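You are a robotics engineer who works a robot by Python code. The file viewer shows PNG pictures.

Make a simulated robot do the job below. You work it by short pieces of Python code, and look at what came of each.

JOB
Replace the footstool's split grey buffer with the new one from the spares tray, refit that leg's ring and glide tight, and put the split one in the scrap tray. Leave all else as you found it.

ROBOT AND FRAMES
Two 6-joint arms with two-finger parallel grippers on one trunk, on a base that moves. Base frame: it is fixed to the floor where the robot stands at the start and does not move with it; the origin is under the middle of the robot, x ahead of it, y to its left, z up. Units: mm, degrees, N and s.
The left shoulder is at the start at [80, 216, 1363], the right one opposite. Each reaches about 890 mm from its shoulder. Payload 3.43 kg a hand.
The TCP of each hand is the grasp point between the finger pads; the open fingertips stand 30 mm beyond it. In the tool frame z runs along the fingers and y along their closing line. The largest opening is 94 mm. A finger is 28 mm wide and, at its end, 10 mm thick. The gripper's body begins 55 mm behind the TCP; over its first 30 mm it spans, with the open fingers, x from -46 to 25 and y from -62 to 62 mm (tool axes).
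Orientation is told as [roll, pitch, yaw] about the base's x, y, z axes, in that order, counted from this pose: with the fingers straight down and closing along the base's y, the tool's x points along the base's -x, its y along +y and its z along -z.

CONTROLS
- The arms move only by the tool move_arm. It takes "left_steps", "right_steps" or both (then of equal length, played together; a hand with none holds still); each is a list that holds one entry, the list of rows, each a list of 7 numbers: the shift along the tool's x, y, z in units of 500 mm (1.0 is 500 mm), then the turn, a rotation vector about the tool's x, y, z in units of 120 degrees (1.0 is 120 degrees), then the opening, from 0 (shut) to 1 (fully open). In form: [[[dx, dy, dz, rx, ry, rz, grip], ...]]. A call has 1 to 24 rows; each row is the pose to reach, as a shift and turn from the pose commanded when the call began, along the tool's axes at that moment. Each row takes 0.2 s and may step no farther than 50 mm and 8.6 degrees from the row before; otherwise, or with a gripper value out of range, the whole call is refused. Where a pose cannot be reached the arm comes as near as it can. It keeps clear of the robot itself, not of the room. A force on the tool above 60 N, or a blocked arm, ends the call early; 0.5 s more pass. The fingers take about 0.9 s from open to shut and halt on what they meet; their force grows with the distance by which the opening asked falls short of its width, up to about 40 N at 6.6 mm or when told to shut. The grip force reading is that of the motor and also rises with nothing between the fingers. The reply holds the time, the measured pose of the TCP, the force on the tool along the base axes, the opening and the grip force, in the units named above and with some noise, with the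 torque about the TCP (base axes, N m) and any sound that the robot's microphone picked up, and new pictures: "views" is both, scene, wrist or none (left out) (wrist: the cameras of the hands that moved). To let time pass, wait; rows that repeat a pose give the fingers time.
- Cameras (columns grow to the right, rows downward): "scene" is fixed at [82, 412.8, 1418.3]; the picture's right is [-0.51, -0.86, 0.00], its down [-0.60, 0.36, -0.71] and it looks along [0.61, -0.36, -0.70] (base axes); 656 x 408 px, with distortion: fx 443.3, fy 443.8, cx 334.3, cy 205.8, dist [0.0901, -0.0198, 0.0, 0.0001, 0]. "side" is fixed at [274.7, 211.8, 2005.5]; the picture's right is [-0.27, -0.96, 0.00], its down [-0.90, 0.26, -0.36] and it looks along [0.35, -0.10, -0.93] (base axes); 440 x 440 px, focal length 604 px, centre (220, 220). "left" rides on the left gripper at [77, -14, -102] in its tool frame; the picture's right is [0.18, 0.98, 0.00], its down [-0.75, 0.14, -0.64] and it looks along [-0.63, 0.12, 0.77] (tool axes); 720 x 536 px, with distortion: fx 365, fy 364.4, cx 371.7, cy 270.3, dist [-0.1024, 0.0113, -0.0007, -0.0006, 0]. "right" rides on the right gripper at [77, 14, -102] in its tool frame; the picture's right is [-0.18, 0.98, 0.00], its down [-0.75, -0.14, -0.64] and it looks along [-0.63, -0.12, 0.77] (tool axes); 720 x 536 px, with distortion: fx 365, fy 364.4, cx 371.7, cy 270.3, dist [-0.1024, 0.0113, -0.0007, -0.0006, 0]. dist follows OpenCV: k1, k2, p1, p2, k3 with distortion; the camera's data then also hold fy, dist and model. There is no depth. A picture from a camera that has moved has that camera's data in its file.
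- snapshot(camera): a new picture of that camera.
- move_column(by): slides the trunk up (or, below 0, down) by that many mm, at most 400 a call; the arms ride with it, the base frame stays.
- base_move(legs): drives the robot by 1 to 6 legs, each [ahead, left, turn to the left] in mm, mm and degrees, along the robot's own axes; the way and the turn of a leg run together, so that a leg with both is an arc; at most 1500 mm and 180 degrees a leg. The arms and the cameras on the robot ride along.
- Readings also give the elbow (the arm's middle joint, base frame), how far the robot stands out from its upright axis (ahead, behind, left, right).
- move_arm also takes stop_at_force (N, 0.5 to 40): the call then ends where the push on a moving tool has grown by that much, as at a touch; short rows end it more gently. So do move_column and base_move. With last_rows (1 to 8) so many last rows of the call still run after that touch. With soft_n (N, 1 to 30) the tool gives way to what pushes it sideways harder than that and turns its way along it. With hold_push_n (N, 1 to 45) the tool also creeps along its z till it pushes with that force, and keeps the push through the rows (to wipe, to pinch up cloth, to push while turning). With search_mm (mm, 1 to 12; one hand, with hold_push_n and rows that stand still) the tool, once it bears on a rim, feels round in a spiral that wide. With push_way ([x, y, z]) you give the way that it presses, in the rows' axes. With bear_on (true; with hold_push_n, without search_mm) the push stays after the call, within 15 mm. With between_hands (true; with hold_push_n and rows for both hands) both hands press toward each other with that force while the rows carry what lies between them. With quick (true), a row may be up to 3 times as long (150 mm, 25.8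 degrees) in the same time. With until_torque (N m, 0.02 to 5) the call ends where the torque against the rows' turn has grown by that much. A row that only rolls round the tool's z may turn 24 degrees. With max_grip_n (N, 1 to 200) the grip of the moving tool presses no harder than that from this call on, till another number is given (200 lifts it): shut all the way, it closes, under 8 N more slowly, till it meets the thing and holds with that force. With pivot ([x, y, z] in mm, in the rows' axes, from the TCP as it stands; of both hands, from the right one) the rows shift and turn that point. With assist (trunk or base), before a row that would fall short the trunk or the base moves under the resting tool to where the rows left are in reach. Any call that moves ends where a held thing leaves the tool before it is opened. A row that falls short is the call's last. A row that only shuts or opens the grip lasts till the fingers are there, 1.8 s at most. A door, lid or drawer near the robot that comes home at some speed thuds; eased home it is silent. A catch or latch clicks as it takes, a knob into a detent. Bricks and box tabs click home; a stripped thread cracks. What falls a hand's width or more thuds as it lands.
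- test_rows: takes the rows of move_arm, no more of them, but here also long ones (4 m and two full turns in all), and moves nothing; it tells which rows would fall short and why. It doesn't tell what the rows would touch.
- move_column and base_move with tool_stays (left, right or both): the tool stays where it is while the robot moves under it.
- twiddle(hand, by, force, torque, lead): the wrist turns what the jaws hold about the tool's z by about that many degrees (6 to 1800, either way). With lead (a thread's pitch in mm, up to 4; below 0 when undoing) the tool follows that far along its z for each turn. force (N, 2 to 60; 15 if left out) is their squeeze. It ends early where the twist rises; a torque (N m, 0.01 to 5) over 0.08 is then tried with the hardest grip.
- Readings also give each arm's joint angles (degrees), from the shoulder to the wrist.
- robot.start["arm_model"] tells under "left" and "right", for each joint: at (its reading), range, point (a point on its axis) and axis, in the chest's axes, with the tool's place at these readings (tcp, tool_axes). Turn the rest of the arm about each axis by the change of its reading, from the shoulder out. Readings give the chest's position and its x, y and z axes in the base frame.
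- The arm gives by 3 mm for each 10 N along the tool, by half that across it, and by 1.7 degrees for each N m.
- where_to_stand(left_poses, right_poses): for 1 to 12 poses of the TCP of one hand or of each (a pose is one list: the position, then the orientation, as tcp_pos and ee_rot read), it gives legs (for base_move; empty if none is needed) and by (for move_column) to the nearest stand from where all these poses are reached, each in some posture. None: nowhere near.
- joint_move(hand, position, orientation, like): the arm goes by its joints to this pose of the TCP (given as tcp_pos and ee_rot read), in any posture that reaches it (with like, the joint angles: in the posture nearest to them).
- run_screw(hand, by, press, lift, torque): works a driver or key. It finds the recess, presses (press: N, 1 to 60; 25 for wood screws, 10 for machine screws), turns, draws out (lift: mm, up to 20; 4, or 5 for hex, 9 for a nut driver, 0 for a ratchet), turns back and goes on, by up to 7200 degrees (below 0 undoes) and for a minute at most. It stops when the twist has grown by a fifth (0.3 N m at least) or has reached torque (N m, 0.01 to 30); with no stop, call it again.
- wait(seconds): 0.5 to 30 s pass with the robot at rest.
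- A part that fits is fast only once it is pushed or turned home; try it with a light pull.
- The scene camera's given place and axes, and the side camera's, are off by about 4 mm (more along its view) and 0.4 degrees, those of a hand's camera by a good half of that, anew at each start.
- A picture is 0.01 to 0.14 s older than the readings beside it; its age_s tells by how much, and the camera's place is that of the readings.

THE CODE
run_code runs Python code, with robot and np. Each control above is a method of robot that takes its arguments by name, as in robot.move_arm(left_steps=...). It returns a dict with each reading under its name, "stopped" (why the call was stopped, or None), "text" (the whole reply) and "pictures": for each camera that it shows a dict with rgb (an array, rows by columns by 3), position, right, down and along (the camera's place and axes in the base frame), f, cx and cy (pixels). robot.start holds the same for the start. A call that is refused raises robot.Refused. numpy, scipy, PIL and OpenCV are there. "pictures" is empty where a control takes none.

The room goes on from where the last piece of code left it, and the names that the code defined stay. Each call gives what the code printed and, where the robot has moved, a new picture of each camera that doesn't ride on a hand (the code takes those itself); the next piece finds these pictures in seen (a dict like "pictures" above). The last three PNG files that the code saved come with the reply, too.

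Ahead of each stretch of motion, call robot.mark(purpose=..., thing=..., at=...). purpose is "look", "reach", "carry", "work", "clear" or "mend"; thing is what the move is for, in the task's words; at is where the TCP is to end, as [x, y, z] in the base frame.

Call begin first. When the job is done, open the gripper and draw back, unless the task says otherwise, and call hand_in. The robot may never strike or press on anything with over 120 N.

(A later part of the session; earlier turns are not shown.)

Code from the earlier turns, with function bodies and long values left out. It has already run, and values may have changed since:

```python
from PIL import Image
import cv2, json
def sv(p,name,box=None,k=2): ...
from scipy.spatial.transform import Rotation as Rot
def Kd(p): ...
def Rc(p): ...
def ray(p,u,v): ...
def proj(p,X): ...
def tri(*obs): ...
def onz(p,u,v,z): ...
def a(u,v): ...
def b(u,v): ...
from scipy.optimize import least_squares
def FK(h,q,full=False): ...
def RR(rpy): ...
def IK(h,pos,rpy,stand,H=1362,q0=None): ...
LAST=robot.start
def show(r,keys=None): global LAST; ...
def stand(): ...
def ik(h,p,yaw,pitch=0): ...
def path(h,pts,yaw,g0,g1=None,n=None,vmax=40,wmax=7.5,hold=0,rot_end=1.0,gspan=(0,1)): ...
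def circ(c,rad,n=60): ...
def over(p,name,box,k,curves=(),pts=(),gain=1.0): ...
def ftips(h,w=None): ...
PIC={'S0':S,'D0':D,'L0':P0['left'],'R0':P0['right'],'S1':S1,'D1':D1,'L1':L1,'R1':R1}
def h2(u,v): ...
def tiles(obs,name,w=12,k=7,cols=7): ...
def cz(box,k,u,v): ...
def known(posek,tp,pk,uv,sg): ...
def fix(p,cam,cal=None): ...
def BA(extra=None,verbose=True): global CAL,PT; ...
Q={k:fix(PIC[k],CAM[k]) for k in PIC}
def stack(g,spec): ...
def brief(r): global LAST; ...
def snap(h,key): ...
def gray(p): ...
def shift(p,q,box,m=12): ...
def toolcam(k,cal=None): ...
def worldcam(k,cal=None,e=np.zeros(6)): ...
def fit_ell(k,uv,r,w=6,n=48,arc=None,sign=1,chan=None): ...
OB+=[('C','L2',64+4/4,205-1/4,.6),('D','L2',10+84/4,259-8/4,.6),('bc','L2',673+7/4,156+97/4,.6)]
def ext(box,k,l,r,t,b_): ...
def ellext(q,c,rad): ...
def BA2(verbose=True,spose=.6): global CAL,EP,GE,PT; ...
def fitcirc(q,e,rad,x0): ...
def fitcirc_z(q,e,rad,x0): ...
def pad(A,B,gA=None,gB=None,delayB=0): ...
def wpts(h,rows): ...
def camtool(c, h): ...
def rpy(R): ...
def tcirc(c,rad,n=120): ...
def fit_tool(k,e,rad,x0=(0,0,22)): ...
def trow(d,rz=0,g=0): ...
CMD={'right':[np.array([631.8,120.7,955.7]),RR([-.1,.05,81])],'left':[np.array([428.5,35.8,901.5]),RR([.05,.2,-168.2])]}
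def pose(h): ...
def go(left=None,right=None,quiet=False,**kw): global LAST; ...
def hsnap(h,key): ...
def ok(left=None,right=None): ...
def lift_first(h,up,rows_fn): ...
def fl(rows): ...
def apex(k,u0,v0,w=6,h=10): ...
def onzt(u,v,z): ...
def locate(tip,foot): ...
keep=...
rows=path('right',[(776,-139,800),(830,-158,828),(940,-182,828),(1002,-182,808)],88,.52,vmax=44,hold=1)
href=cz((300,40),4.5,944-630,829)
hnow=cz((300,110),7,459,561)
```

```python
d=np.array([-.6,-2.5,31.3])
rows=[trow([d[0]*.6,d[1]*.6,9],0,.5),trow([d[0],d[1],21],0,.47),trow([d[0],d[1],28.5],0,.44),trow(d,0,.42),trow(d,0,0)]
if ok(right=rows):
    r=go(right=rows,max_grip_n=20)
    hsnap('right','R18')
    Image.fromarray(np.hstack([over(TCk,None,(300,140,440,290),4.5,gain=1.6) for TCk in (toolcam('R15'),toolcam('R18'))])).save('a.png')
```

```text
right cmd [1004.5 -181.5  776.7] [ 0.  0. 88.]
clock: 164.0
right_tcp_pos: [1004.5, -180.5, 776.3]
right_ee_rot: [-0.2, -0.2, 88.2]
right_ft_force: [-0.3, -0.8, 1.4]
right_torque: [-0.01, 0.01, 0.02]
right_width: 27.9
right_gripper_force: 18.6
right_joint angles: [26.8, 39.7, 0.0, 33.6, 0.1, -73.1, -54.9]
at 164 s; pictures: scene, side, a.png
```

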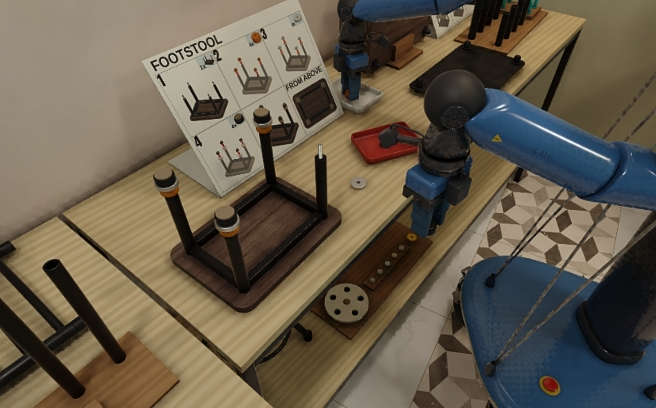

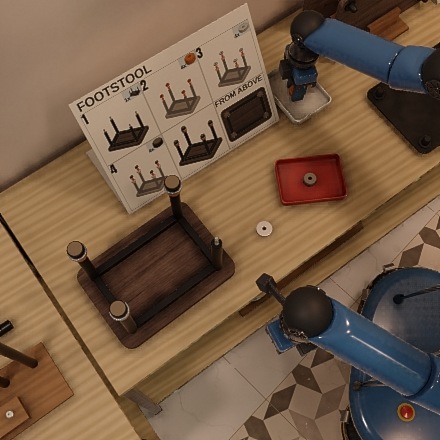

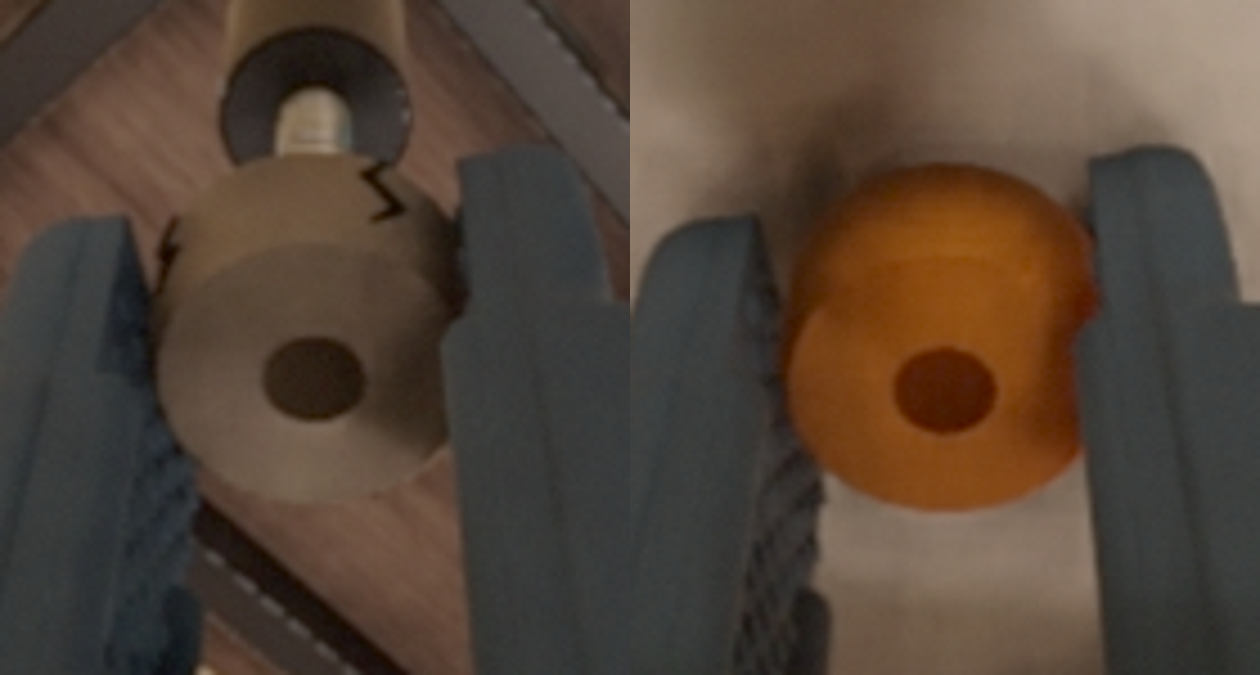

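```python
rows=path('right',[(1002,-181.5,800),(975,-178,838),(880,-145,872),(740,-20,935),(652,82,982),(631.8,120.7,981.5)],81,0,vmax=44,hold=1)
print(wpts('right',rows).round(0))
if ok(right=rows):
    robot.mark(purpose='carry',thing='new buffer (onto the stud)',at=[631.8,120.7,941.5])
    r=go(right=rows)
    hsnap('right','R19')
    Image.fromarray(np.hstack([over(TCk,None,(300,40,440,290),4.5,gain=1.6) for TCk in (toolcam('R15'),toolcam('R19'))])).save('a.png')
    for bx in [(350,140,392,168),(345,68,395,105),(340,30,400,60)]: print(shift(PIC['R15'],PIC['R19'],bx))
    print(shift(PIC['R18'],PIC['R19'],(352,212,388,242)),camtool(PIC['R19'],'right')[0].round(1))
```

```text
[[1002. -181.  797.]
 [ 981. -179.  833.]
 [ 946. -171.  852.]
 [ 908. -157.  863.]
 [ 872. -140.  875.]
 [ 839. -118.  889.]
 [ 809.  -92.  902.]
 [ 781.  -64.  915.]
 [ 754.  -35.  928.]
 [ 727.   -6.  942.]
 [ 700.   21.  960.]
 [ 675.   50.  975.]
 [ 651.   84.  982.]
 [ 638.  108.  982.]
 [ 632.  121.  981.]
 [ 632.  121.  981.]]
right cmd [631.8 120.7 981.5] [ 0.  0. 81.]
clock: 167.6
right_tcp_pos: [631.5, 119.7, 981.1]
right_ee_rot: [0.0, -0.2, 81.2]
right_ft_force: [0.4, -0.9, -1.1]
right_torque: [0.01, -0.01, 0.0]
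right_width: 27.9
right_gripper_force: 18.4
right_joint angles: [-21.5, 47.8, 0.0, 55.8, 0.0, -103.3, 0.3]
(np.float64(-0.95), np.float64(0.87), 0.99)
(np.float64(0.05), np.float64(0.14), 0.99)
(np.float64(0.34), np.float64(0.02), 1.0)
(np.float64(0.06), np.float64(-0.37), 0.83) [631.9 120.3 979.4]
at 168 s; pictures: scene, side, a.png
```

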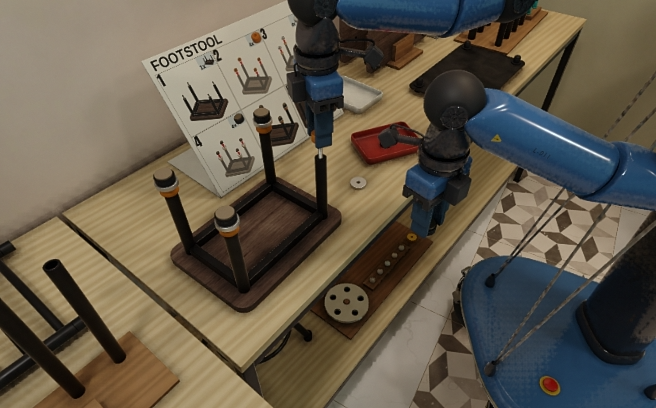

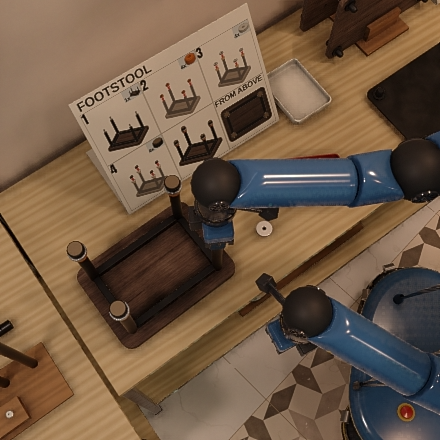

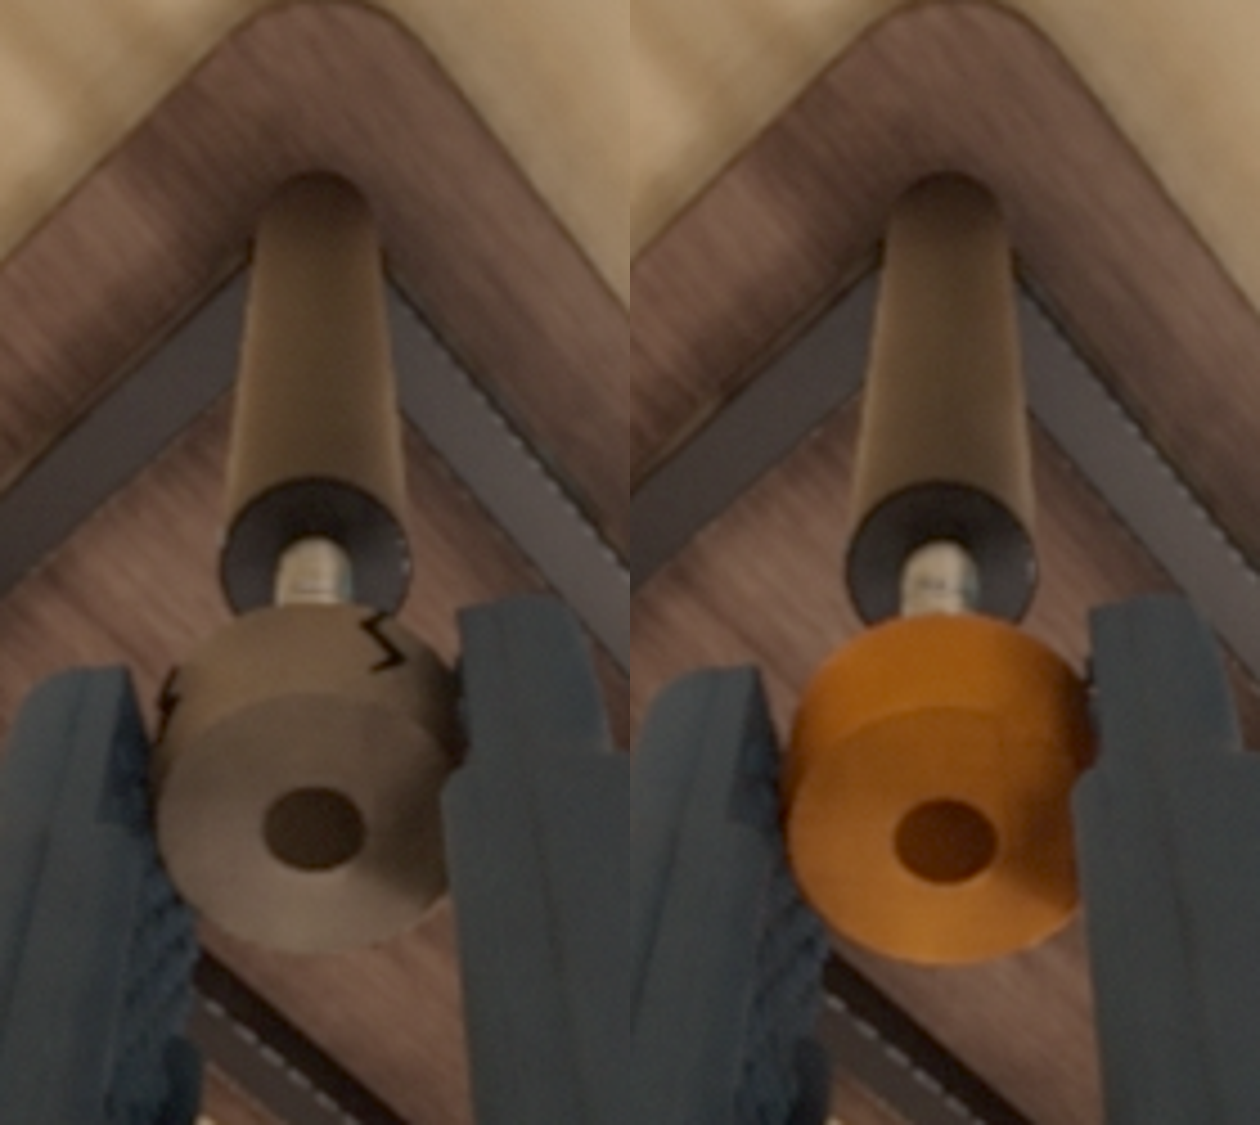

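```python
keep=pose('right')
r=go(right=[trow([0,-.6,z],0,0) for z in (4,8,12,17,22,27,32,36,39,41,43,45)],stop_at_force=5)
hsnap('right','R20');print(camtool(PIC['R20'],'right')[0].round(1))
Image.fromarray(np.hstack([over(TCk,None,(300,40,440,290),4.5,gain=1.6) for TCk in (toolcam('R14'),toolcam('R20'))])).save('a.png')
```

```text
right cmd [631.6 121.3 942.4] [ 0.  -0.2 80.8]
clock: 170.4
right_tcp_pos: [631.6, 121.3, 942.4]
right_ee_rot: [0.0, -0.2, 80.8]
right_ft_force: [-0.3, -0.4, 0.3]
right_torque: [-0.03, 0.0, 0.02]
right_width: 27.9
right_gripper_force: 18.2
right_joint angles: [-21.4, 47.6, 0.0, 49.1, 0.0, -96.6, 0.7]
stopped in row 12 (right hand): the force on the tool changed by as much as was asked; the commanded pose now lies on the row's line, as far along as the tool got
[632.5 121.1 941.6]
at 170 s; pictures: scene, side, a.png
```

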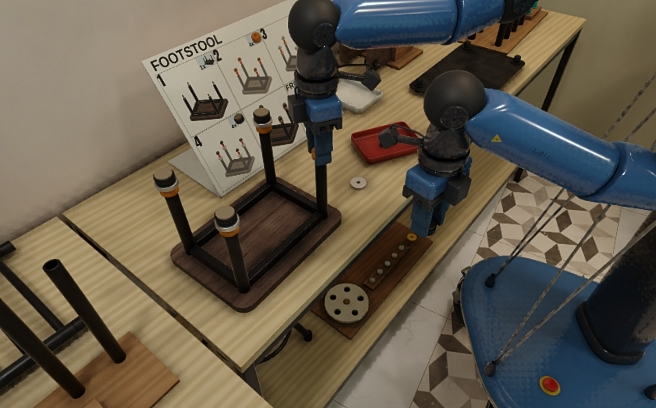

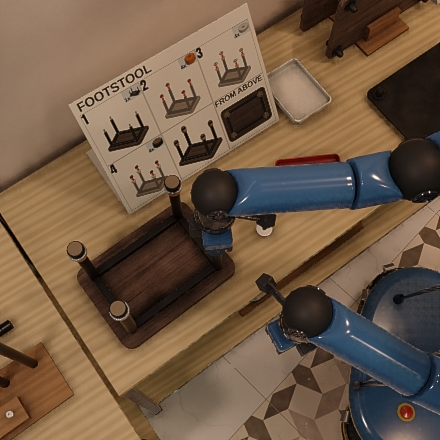

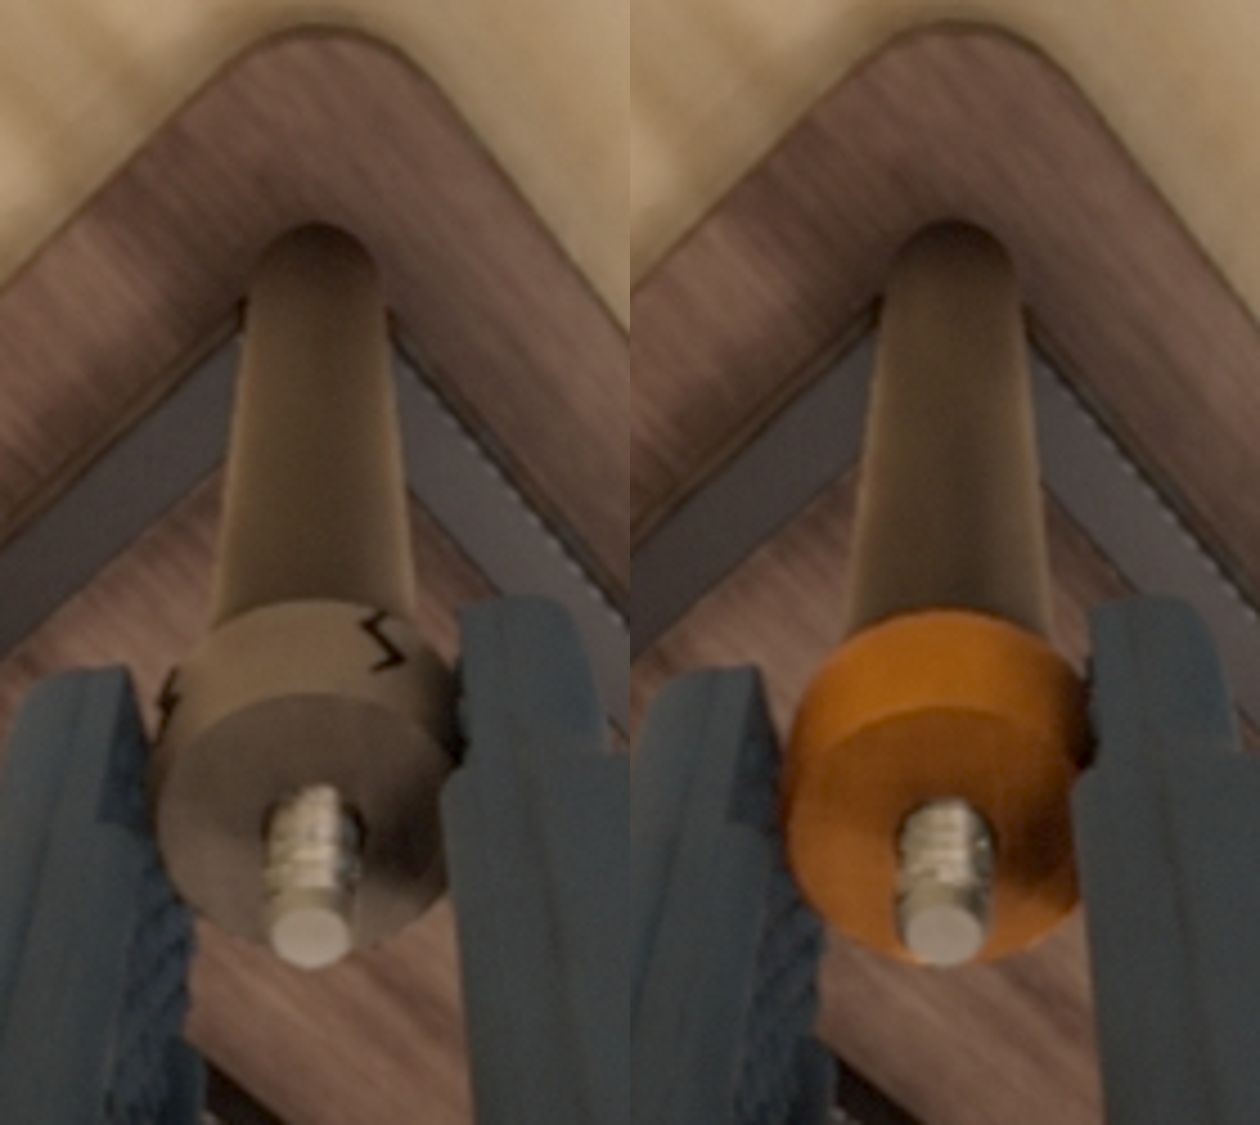

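```python
CMD['right']=[np.array([632.4,120.6,941.6]),keep[1]]
robot.mark(purpose='clear',thing='new buffer',at=[632.4,120.6,941.6])
go(right=[trow([0,0,0],0,.55)])
hsnap('right','R21')
rows=path('right',[(629,92,946),(645,50,930),(678,10,860),(690,-5,800),(690,-5,769.6)],80,.55,.5,vmax=42,hold=1)
print(wpts('right',rows).round(0))
if ok(right=rows):
    robot.mark(purpose='reach',thing='ring',at=[690,-5,769.6])
    r=go(right=rows)
    hsnap('right','R22')
    Image.fromarray(np.hstack([over(toolcam(k),None,(300,140,440,290),3.3,gain=1.3) for k in ('R21','R12','R22')])).save('a.png')
    print(shift(PIC['R12'],PIC['R22'],(330,165,410,255)))
```

```text
right cmd [632.4 120.6 941.6] [ 0.  0. 81.]
clock: 171.4
right_tcp_pos: [633.7, 122.6, 942.2]
right_ee_rot: [0.0, -0.2, 80.8]
right_ft_force: [0.7, -0.6, -0.3]
right_mean force: [-0.37, -1.0, 0.48]
right_torque: [0.02, 0.01, -0.02]
right_width: 51.8
right_gripper_force: 0.0
right_joint angles: [-21.3, 47.8, 0.0, 48.9, 0.0, -96.5, 0.6]
[[629. 101. 946.]
 [637.  64. 938.]
 [654.  36. 916.]
 [670.  19. 883.]
 [682.   6. 847.]
 [690.  -4. 810.]
 [690.  -5. 783.]
 [690.  -5. 770.]
 [690.  -5. 770.]]
right cmd [690.   -5.  769.6] [ 0.  0. 80.]
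clock: 173.2
right_tcp_pos: [691.1, -4.5, 769.6]
right_ee_rot: [-0.3, 0.0, 79.9]
right_ft_force: [-0.1, -0.8, 1.6]
right_torque: [-0.07, -0.02, 0.04]
right_width: 46.9
right_gripper_force: 0.0
right_joint angles: [-12.8, 26.2, 0.0, 56.2, -0.2, -82.3, -7.0]
(np.float64(1.57), np.float64(-3.99), 0.98)
at 173 s; pictures: scene, side, a.png
```

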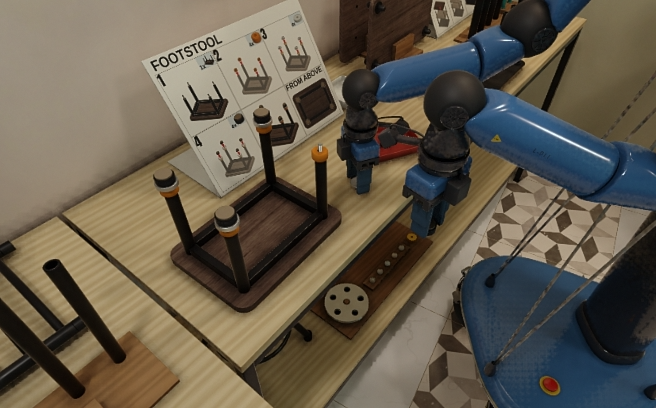

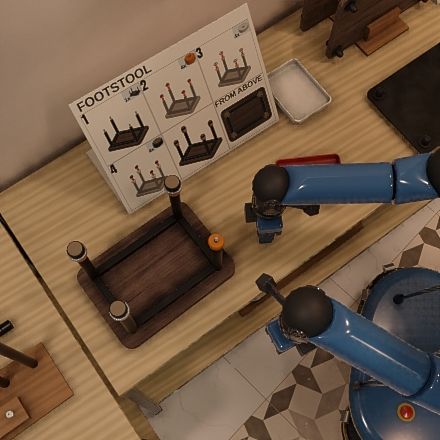

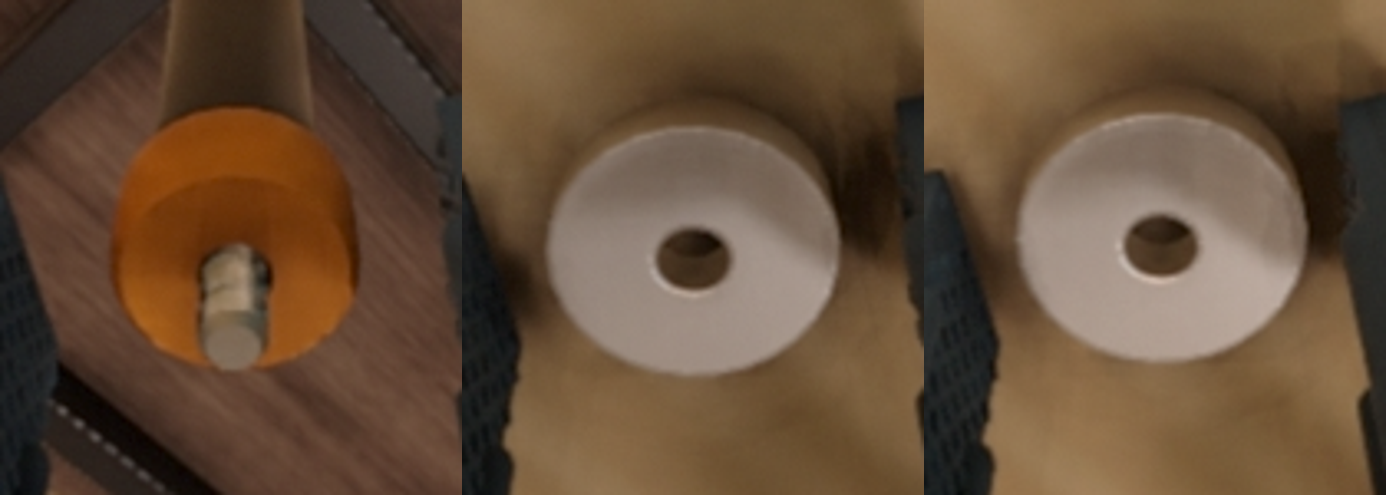

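```python
d=[.9,.6,1.0]
go(right=[trow(d,0,.44),trow(d,0,0)],max_grip_n=20)
hsnap('right','R23');print(shift(PIC['R11'],PIC['R23'],(345,185,395,245)))
if 33<LAST['right_width']<34.5:
    rows=path('right',[(689,-4,800),(670,20,895),(642,70,968),(631.8,120.7,979)],81,0,vmax=42,hold=1)
    print(wpts('right',rows).round(0))
    if ok(right=rows):
        robot.mark(purpose='carry',thing='ring (onto the stud)',at=[631.8,120.7,956])
        r=go(right=rows)
        hsnap('right','R24');print(camtool(PIC['R24'],'right')[0].round(1))
        Image.fromarray(np.hstack([over(toolcam(k),None,(300,40,440,290),3.3,gain=1.5) for k in ('R10','R15','R24')])).save('a.png')
        for bx in [(345,68,395,105),(340,30,400,60)]: print(shift(PIC['R15'],PIC['R24'],bx))
        print(shift(PIC['R11'],PIC['R24'],(345,185,395,245)))
```

```text
right cmd [689.3  -5.8 768.6] [ 0.  0. 80.]
clock: 174.5
right_tcp_pos: [690.9, -4.9, 769.5]
right_ee_rot: [0.1, -0.1, 80.0]
right_ft_force: [0.5, -0.1, 3.6]
right_torque: [-0.03, -0.02, -0.05]
right_width: 33.7
right_gripper_force: 17.7
right_joint angles: [-12.7, 26.2, 0.0, 56.1, 0.1, -82.4, -7.1]
(np.float64(0.3), np.float64(0.99), 0.98)
[[689.  -5. 787.]
 [687.  -1. 824.]
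 [680.   8. 860.]
 [670.  20. 894.]
 [660.  34. 926.]
 [649.  54. 956.]
 [638.  85. 973.]
 [634. 108. 978.]
 [632. 121. 979.]
 [632. 121. 979.]]
right cmd [631.8 120.7 979. ] [ 0.  0. 81.]
clock: 176.7
right_tcp_pos: [632.0, 122.7, 980.1]
right_ee_rot: [0.1, -0.2, 81.0]
right_ft_force: [-0.4, -0.9, 0.0]
right_torque: [0.0, 0.01, -0.02]
right_width: 33.7
right_gripper_force: 17.8
right_joint angles: [-21.4, 48.4, 0.0, 54.6, 0.0, -102.8, 0.6]
[632.6 123.6 979.4]
(np.float64(0.5), np.float64(-1.57), 0.97)
(np.float64(0.57), np.float64(-1.58), 0.99)
(np.float64(0.05), np.float64(1.19), 0.95)
at 177 s; pictures: scene, side, a.png
```

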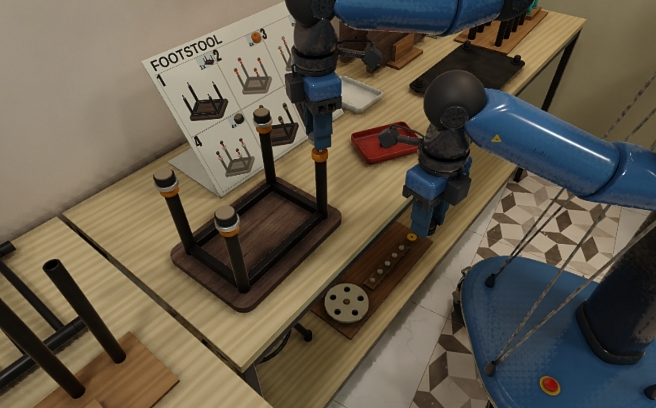

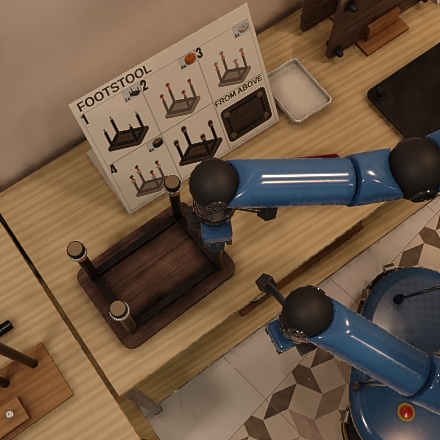

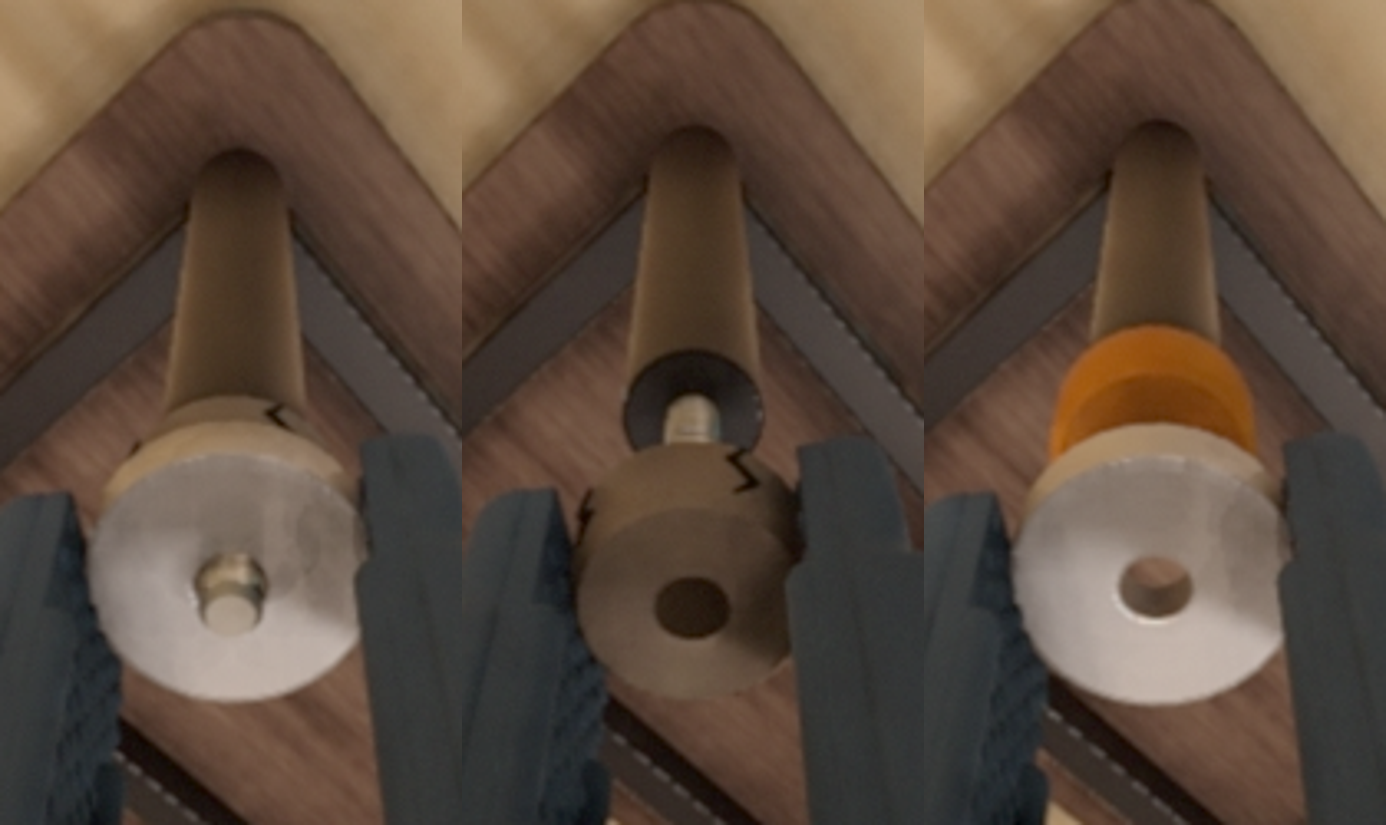

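```python
def oapex(k,u=370,v0=100,v1=200):
    im=PIC[k]['rgb'].astype(float);s=((im[...,0]-im[...,2])/(im[...,0]+1))[v0:v1,u-4:u+5].mean(1)
    th=(np.median(s[:12])+s.max())/2;j=np.argmax(s>th);return v0+j-1+(th-s[j-1])/(s[j]-s[j-1])
a21,a24=oapex('R21',370,150,200),oapex('R24',371,120,160);print(a21,a24)
X=onzt(370,a21,33.5);print(X)
for dz in(37,38,39): print(dz,(onzt(371,a24,33.5+dz)-X).round(2))
f21=shift(PIC['R15'],PIC['R21'],(352,68,388,90),m=20);print(f21)
F=onzt(370,68+10,981.5-757)
print('foot21',onzt(370+f21[0],78+f21[1],941.6-757)-F,'foot24',onzt(370.5,78-1.57,979.5-757)-F)
```

```text
170.50580077501536 136.77168024951976
[16.04887105  2.83529814 33.5       ]
37 [ 0.45  0.22 37.  ]
38 [ 0.09  0.15 38.  ]
39 [-0.26  0.08 39.  ]
(np.float64(1.85), np.float64(8.34), 0.98)
foot21 [  2.01344188   2.13682431 -39.9       ] foot24 [ 1.53539947  0.72249613 -2.        ]
at 177 s; pictures: none, as the robot has not moved
```

```python
keep=pose('right')
r=go(right=[trow([1.7,.3,z],0,0) for z in (3,6,9,13,17,20,23,25,27,29)],stop_at_force=5)
hsnap('right','R25');print(camtool(PIC['R25'],'right')[0].round(1))
Image.fromarray(np.hstack([over(toolcam(k),None,(300,40,440,290),4.5,gain=1.5) for k in ('R10','R25')])).save('a.png')
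```

```text
right cmd [631.9 119.1 955.4] [ 0.2 -0.2 81. ]
clock: 179.2
right_tcp_pos: [631.9, 119.1, 955.4]
right_ee_rot: [0.2, -0.2, 81.0]
right_ft_force: [0.1, 0.3, 1.2]
right_torque: [0.0, 0.01, 0.03]
right_width: 33.7
right_gripper_force: 18.0
right_joint angles: [-21.3, 47.2, 0.0, 52.6, 0.1, -99.6, 0.5]
stopped in row 10 (right hand): the force on the tool changed by as much as was asked; the commanded pose now lies on the row's line, as far along as the tool got
[633.2 119.3 955.3]
at 179 s; pictures: scene, side, a.png
```

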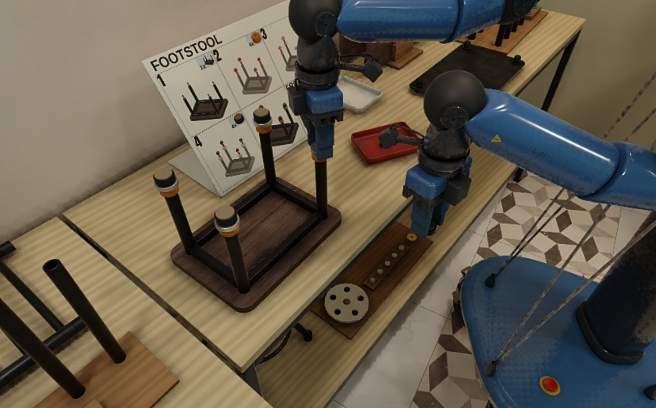

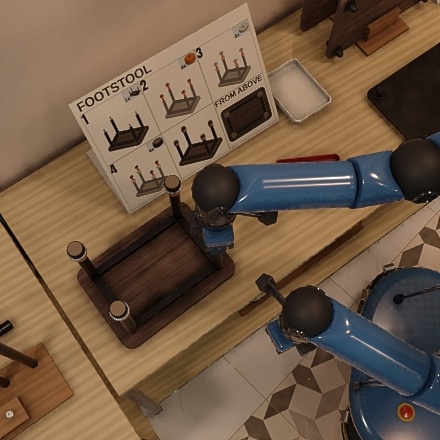

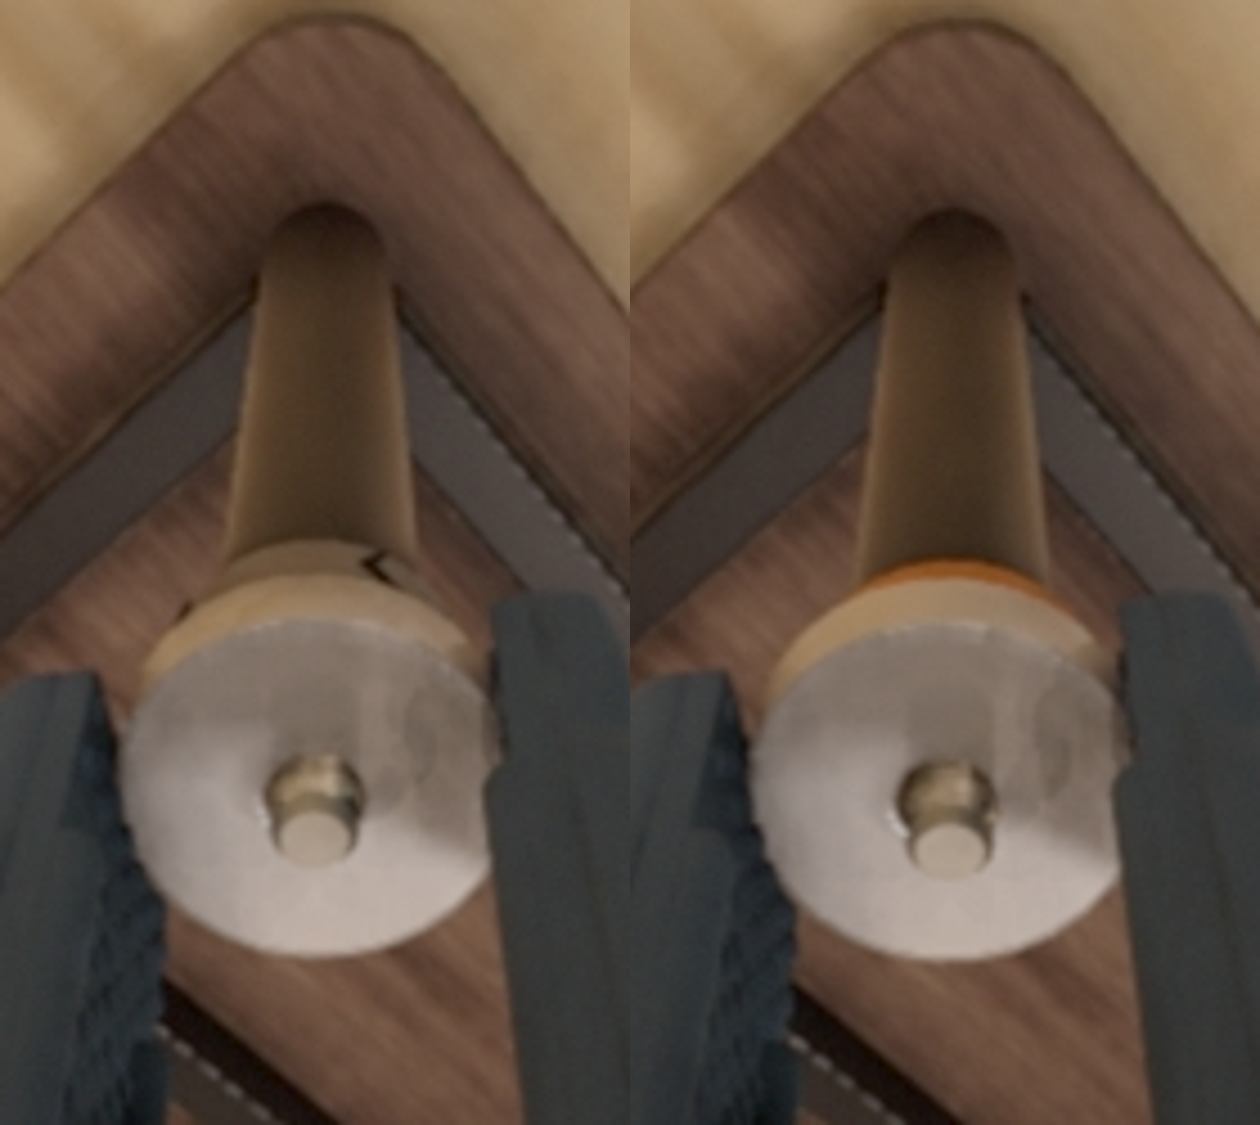

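```python
CMD['right']=[np.array([632,119.5,955.4]),keep[1]]
robot.mark(purpose='clear',thing='ring',at=[765,-65,926])
go(right=[trow([0,0,0],0,.55)])
hsnap('right','R26')
Rrows=path('right',[(630,90,962),(670,10,948),(765,-65,926)],76,.55,.7,vmax=42)
Lrows=path('left',[(520,68,948),(598,100,994),(630.9,120,986)],-168,0,vmax=38,hold=1)
Rrows,Lrows=pad(Rrows,Lrows,gB=0.,delayB=2)
print(np.c_[wpts('left',Lrows),wpts('right',Rrows)].round(0))
if ok(left=Lrows,right=Rrows):
    robot.mark(purpose='carry',thing='glide (back onto the stud)',at=[630.9,120,976])
    r=go(left=Lrows,right=Rrows)
    hsnap('left','L27');print(camtool(PIC['L27'],'left')[0].round(1))
    Image.fromarray(np.hstack([over(toolcam(k),None,(310,40,440,270),3.6,gain=1.7) for k in ('L6','L7','L27')])).save('a.png')
    q=snap('scene','S27');over(q,'b.png',(285,110,365,180),12,gain=1.6)
```

```text
right cmd [632.  119.5 955.4] [ 0.  0. 81.]
clock: 180.0
right_tcp_pos: [632.3, 119.7, 954.7]
right_ee_rot: [0.2, -0.2, 81.0]
right_ft_force: [0.1, 0.8, 0.2]
right_mean force: [0.23, -0.08, 0.87]
right_torque: [0.02, 0.03, 0.02]
right_width: 51.6
right_gripper_force: 0.1
right_joint angles: [-21.3, 47.2, 0.0, 52.5, 0.1, -99.5, 0.5]
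[[428.  36. 902. 630. 101. 961.]
 [428.  36. 902. 636.  64. 960.]
 [445.  41. 909. 654.  32. 953.]
 [477.  52. 925. 676.   2. 946.]
 [509.  64. 942. 702. -24. 939.]
 [539.  75. 961. 732. -47. 933.]
 [568.  86. 983. 754. -59. 928.]
 [600. 101. 994. 765. -65. 926.]
 [621. 113. 990. 765. -65. 926.]
 [631. 120. 986. 765. -65. 926.]
 [631. 120. 986. 765. -65. 926.]]
left hand would fall short: row 6, 7 (row 6: joint 5 at its end (1 is at the shoulder); short by 28.0 mm and 0.0 degrees; no clear posture reaches the last pose from here; it does with the base 0.0 mm ahead and -100.0 to the left; with assist the robot looks for a place from which the rows are in reach)
at 180 s; pictures: scene, side
```

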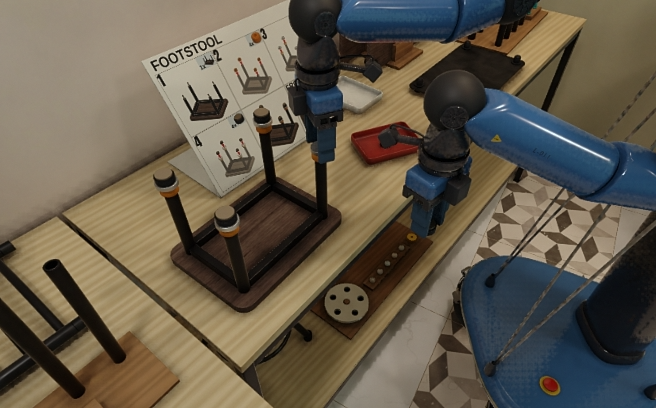

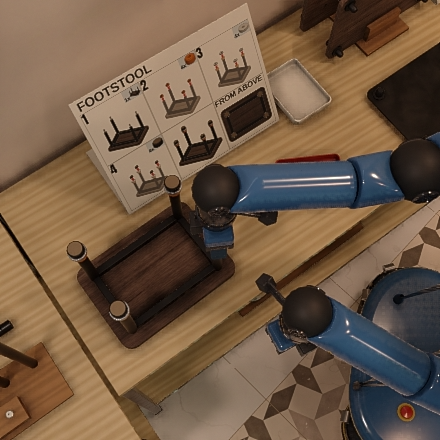

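```python
Rrows=path('right',[(630,90,962),(670,10,948),(765,-65,926)],76,.55,.7,vmax=42)
Lrows=path('left',[(520,68,944),(600,101,990),(630.9,120,986)],-168,0,vmax=38,hold=1)
Rrows,Lrows=pad(Rrows,Lrows,gB=0.,delayB=5)
if ok(left=Lrows,right=Rrows):
    robot.mark(purpose='carry',thing='glide (back onto the stud)',at=[630.9,120,976])
    r=go(left=Lrows,right=Rrows)
    hsnap('left','L27');print(camtool(PIC['L27'],'left')[0].round(1))
    Image.fromarray(np.hstack([over(toolcam(k),None,(310,40,440,270),3.6,gain=1.7) for k in ('L6','L7','L27')])).save('a.png')
    q=snap('scene','S27');over(q,'b.png',(285,110,365,180),12,gain=1.6)
```

```text
left cmd [630.9 120.  986. ] [   0.    0. -168.]
right cmd [765. -65. 926.] [ 0.  0. 76.]
clock: 183.2
left_tcp_pos: [630.4, 120.8, 984.4]
left_ee_rot: [0.1, 0.2, -168.2]
left_ft_force: [-1.0, 0.7, 0.4]
left_torque: [0.06, 0.05, -0.05]
left_width: 30.2
left_gripper_force: 38.7
left_joint angles: [-19.9, 46.5, 0.0, 59.2, 0.2, -105.6, 151.7]
right_tcp_pos: [763.4, -63.2, 924.5]
right_ee_rot: [0.3, 0.0, 76.1]
right_ft_force: [0.1, 0.1, 0.3]
right_torque: [-0.01, 0.0, 0.01]
right_width: 65.7
right_gripper_force: 0.0
right_joint angles: [-2.0, 21.7, 0.0, 91.4, 0.4, -113.0, -13.8]
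[629.4 119.8 986.4]
at 183 s; pictures: scene, side, a.png, b.png
```

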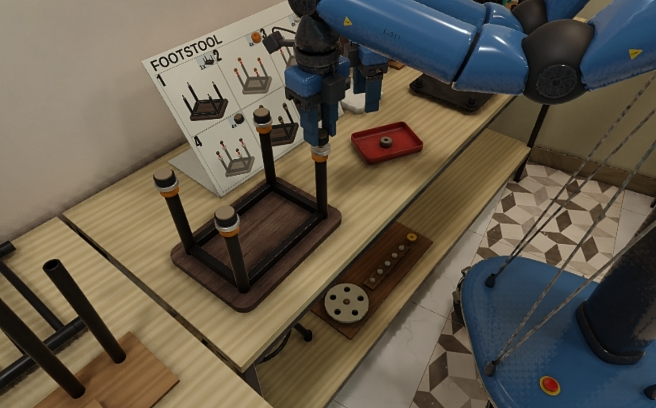

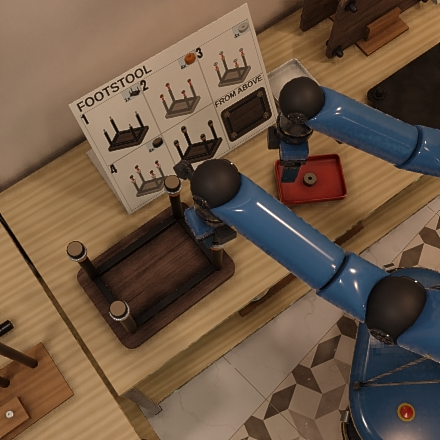

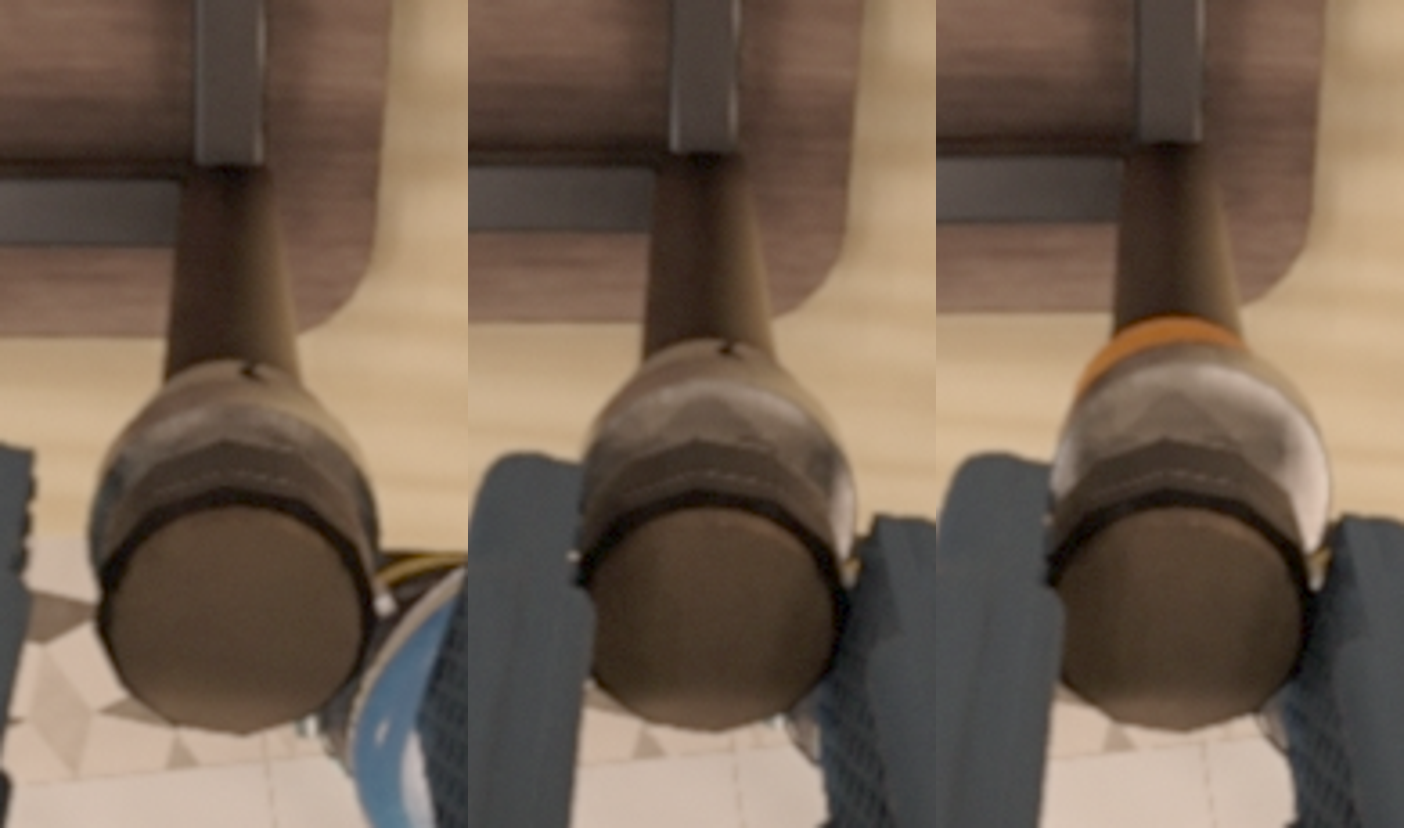

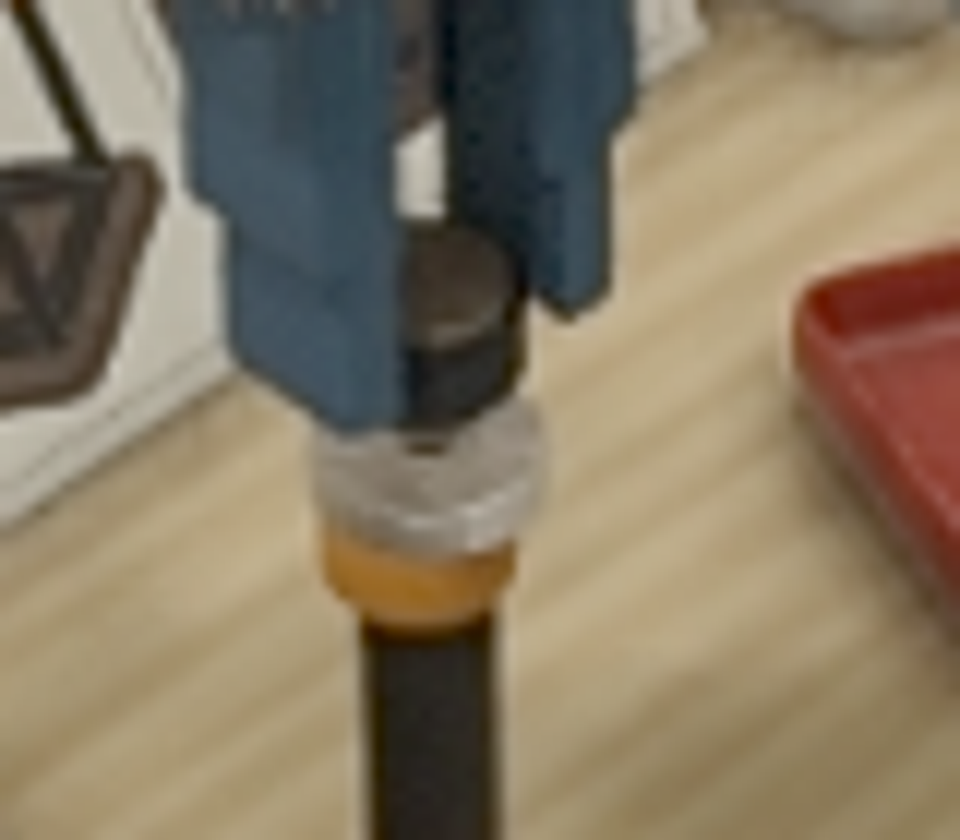

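```python
TL=toolcam('L6')
def onzl(u,v,z):
    o,w=ray(TL,u,v);return o+w*(z-o[2])/w[2]
# sparse pose change L6 -> k from frame, seat, bench and floor patches
def relpose(ref,k,zref,boxes):
    X=[];U=[]
    for bx,zw in boxes:
        s=shift(PIC[ref],PIC[k],bx,m=14);c=np.array([(bx[0]+bx[2]-1)/2,(bx[1]+bx[3]-1)/2]);print(bx,np.round(s,2))
        if s[2]>.8: X.append(onzl(*c,zref-zw));U.append(c+s[:2])
    X=np.array(X);U=np.array(U)
    f=lambda x: np.r_[(proj(TL,Rot.from_rotvec(np.radians(x[3:])).apply(X)+x[:3])-U).ravel()/.3,x[3:]/.4]
    s=least_squares(f,np.zeros(6),loss='soft_l1');print(s.x.round(2),s.fun.round(1));return s.x
over(toolcam('L27'),'a.png',(0,0,720,340),2,gain=1.4)
print('glide',shift(PIC['L6'],PIC['L27'],(352,160,400,190)),shift(PIC['L7'],PIC['L27'],(352,160,400,190)))
print('bar',shift(PIC['L6'],PIC['L27'],(352,70,392,100)),shift(PIC['L7'],PIC['L27'],(352,66,392,96)))
def legedges(k,v):
    G=cv2.GaussianBlur(gray(PIC[k]),(0,0),.7)[v-1:v+2,340:410].mean(0);d=np.diff(G);i=d[:30].argmin();j=d[35:].argmax()+35
    sub=lambda j: 340+j+.5+.5*(d[j-1]-d[j+1])/(d[j-1]-2*d[j]+d[j+1]);return sub(i),sub(j)
for k,v in (('L6',136),('L7',131),('L27',126)): print(k,np.round(legedges(k,v),2))
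```

```text
glide (np.float64(1.38), np.float64(-0.16), 0.95) (np.float64(0.08), np.float64(-0.14), 0.99)
bar (np.float64(1.25), np.float64(-6.47), 0.95) (np.float64(-0.23), np.float64(-2.9), 0.88)
L6 [355.51 391.79]
L7 [357.92 393.65]
L27 [358.51 393.59]
at 183 s; pictures: a.png
```

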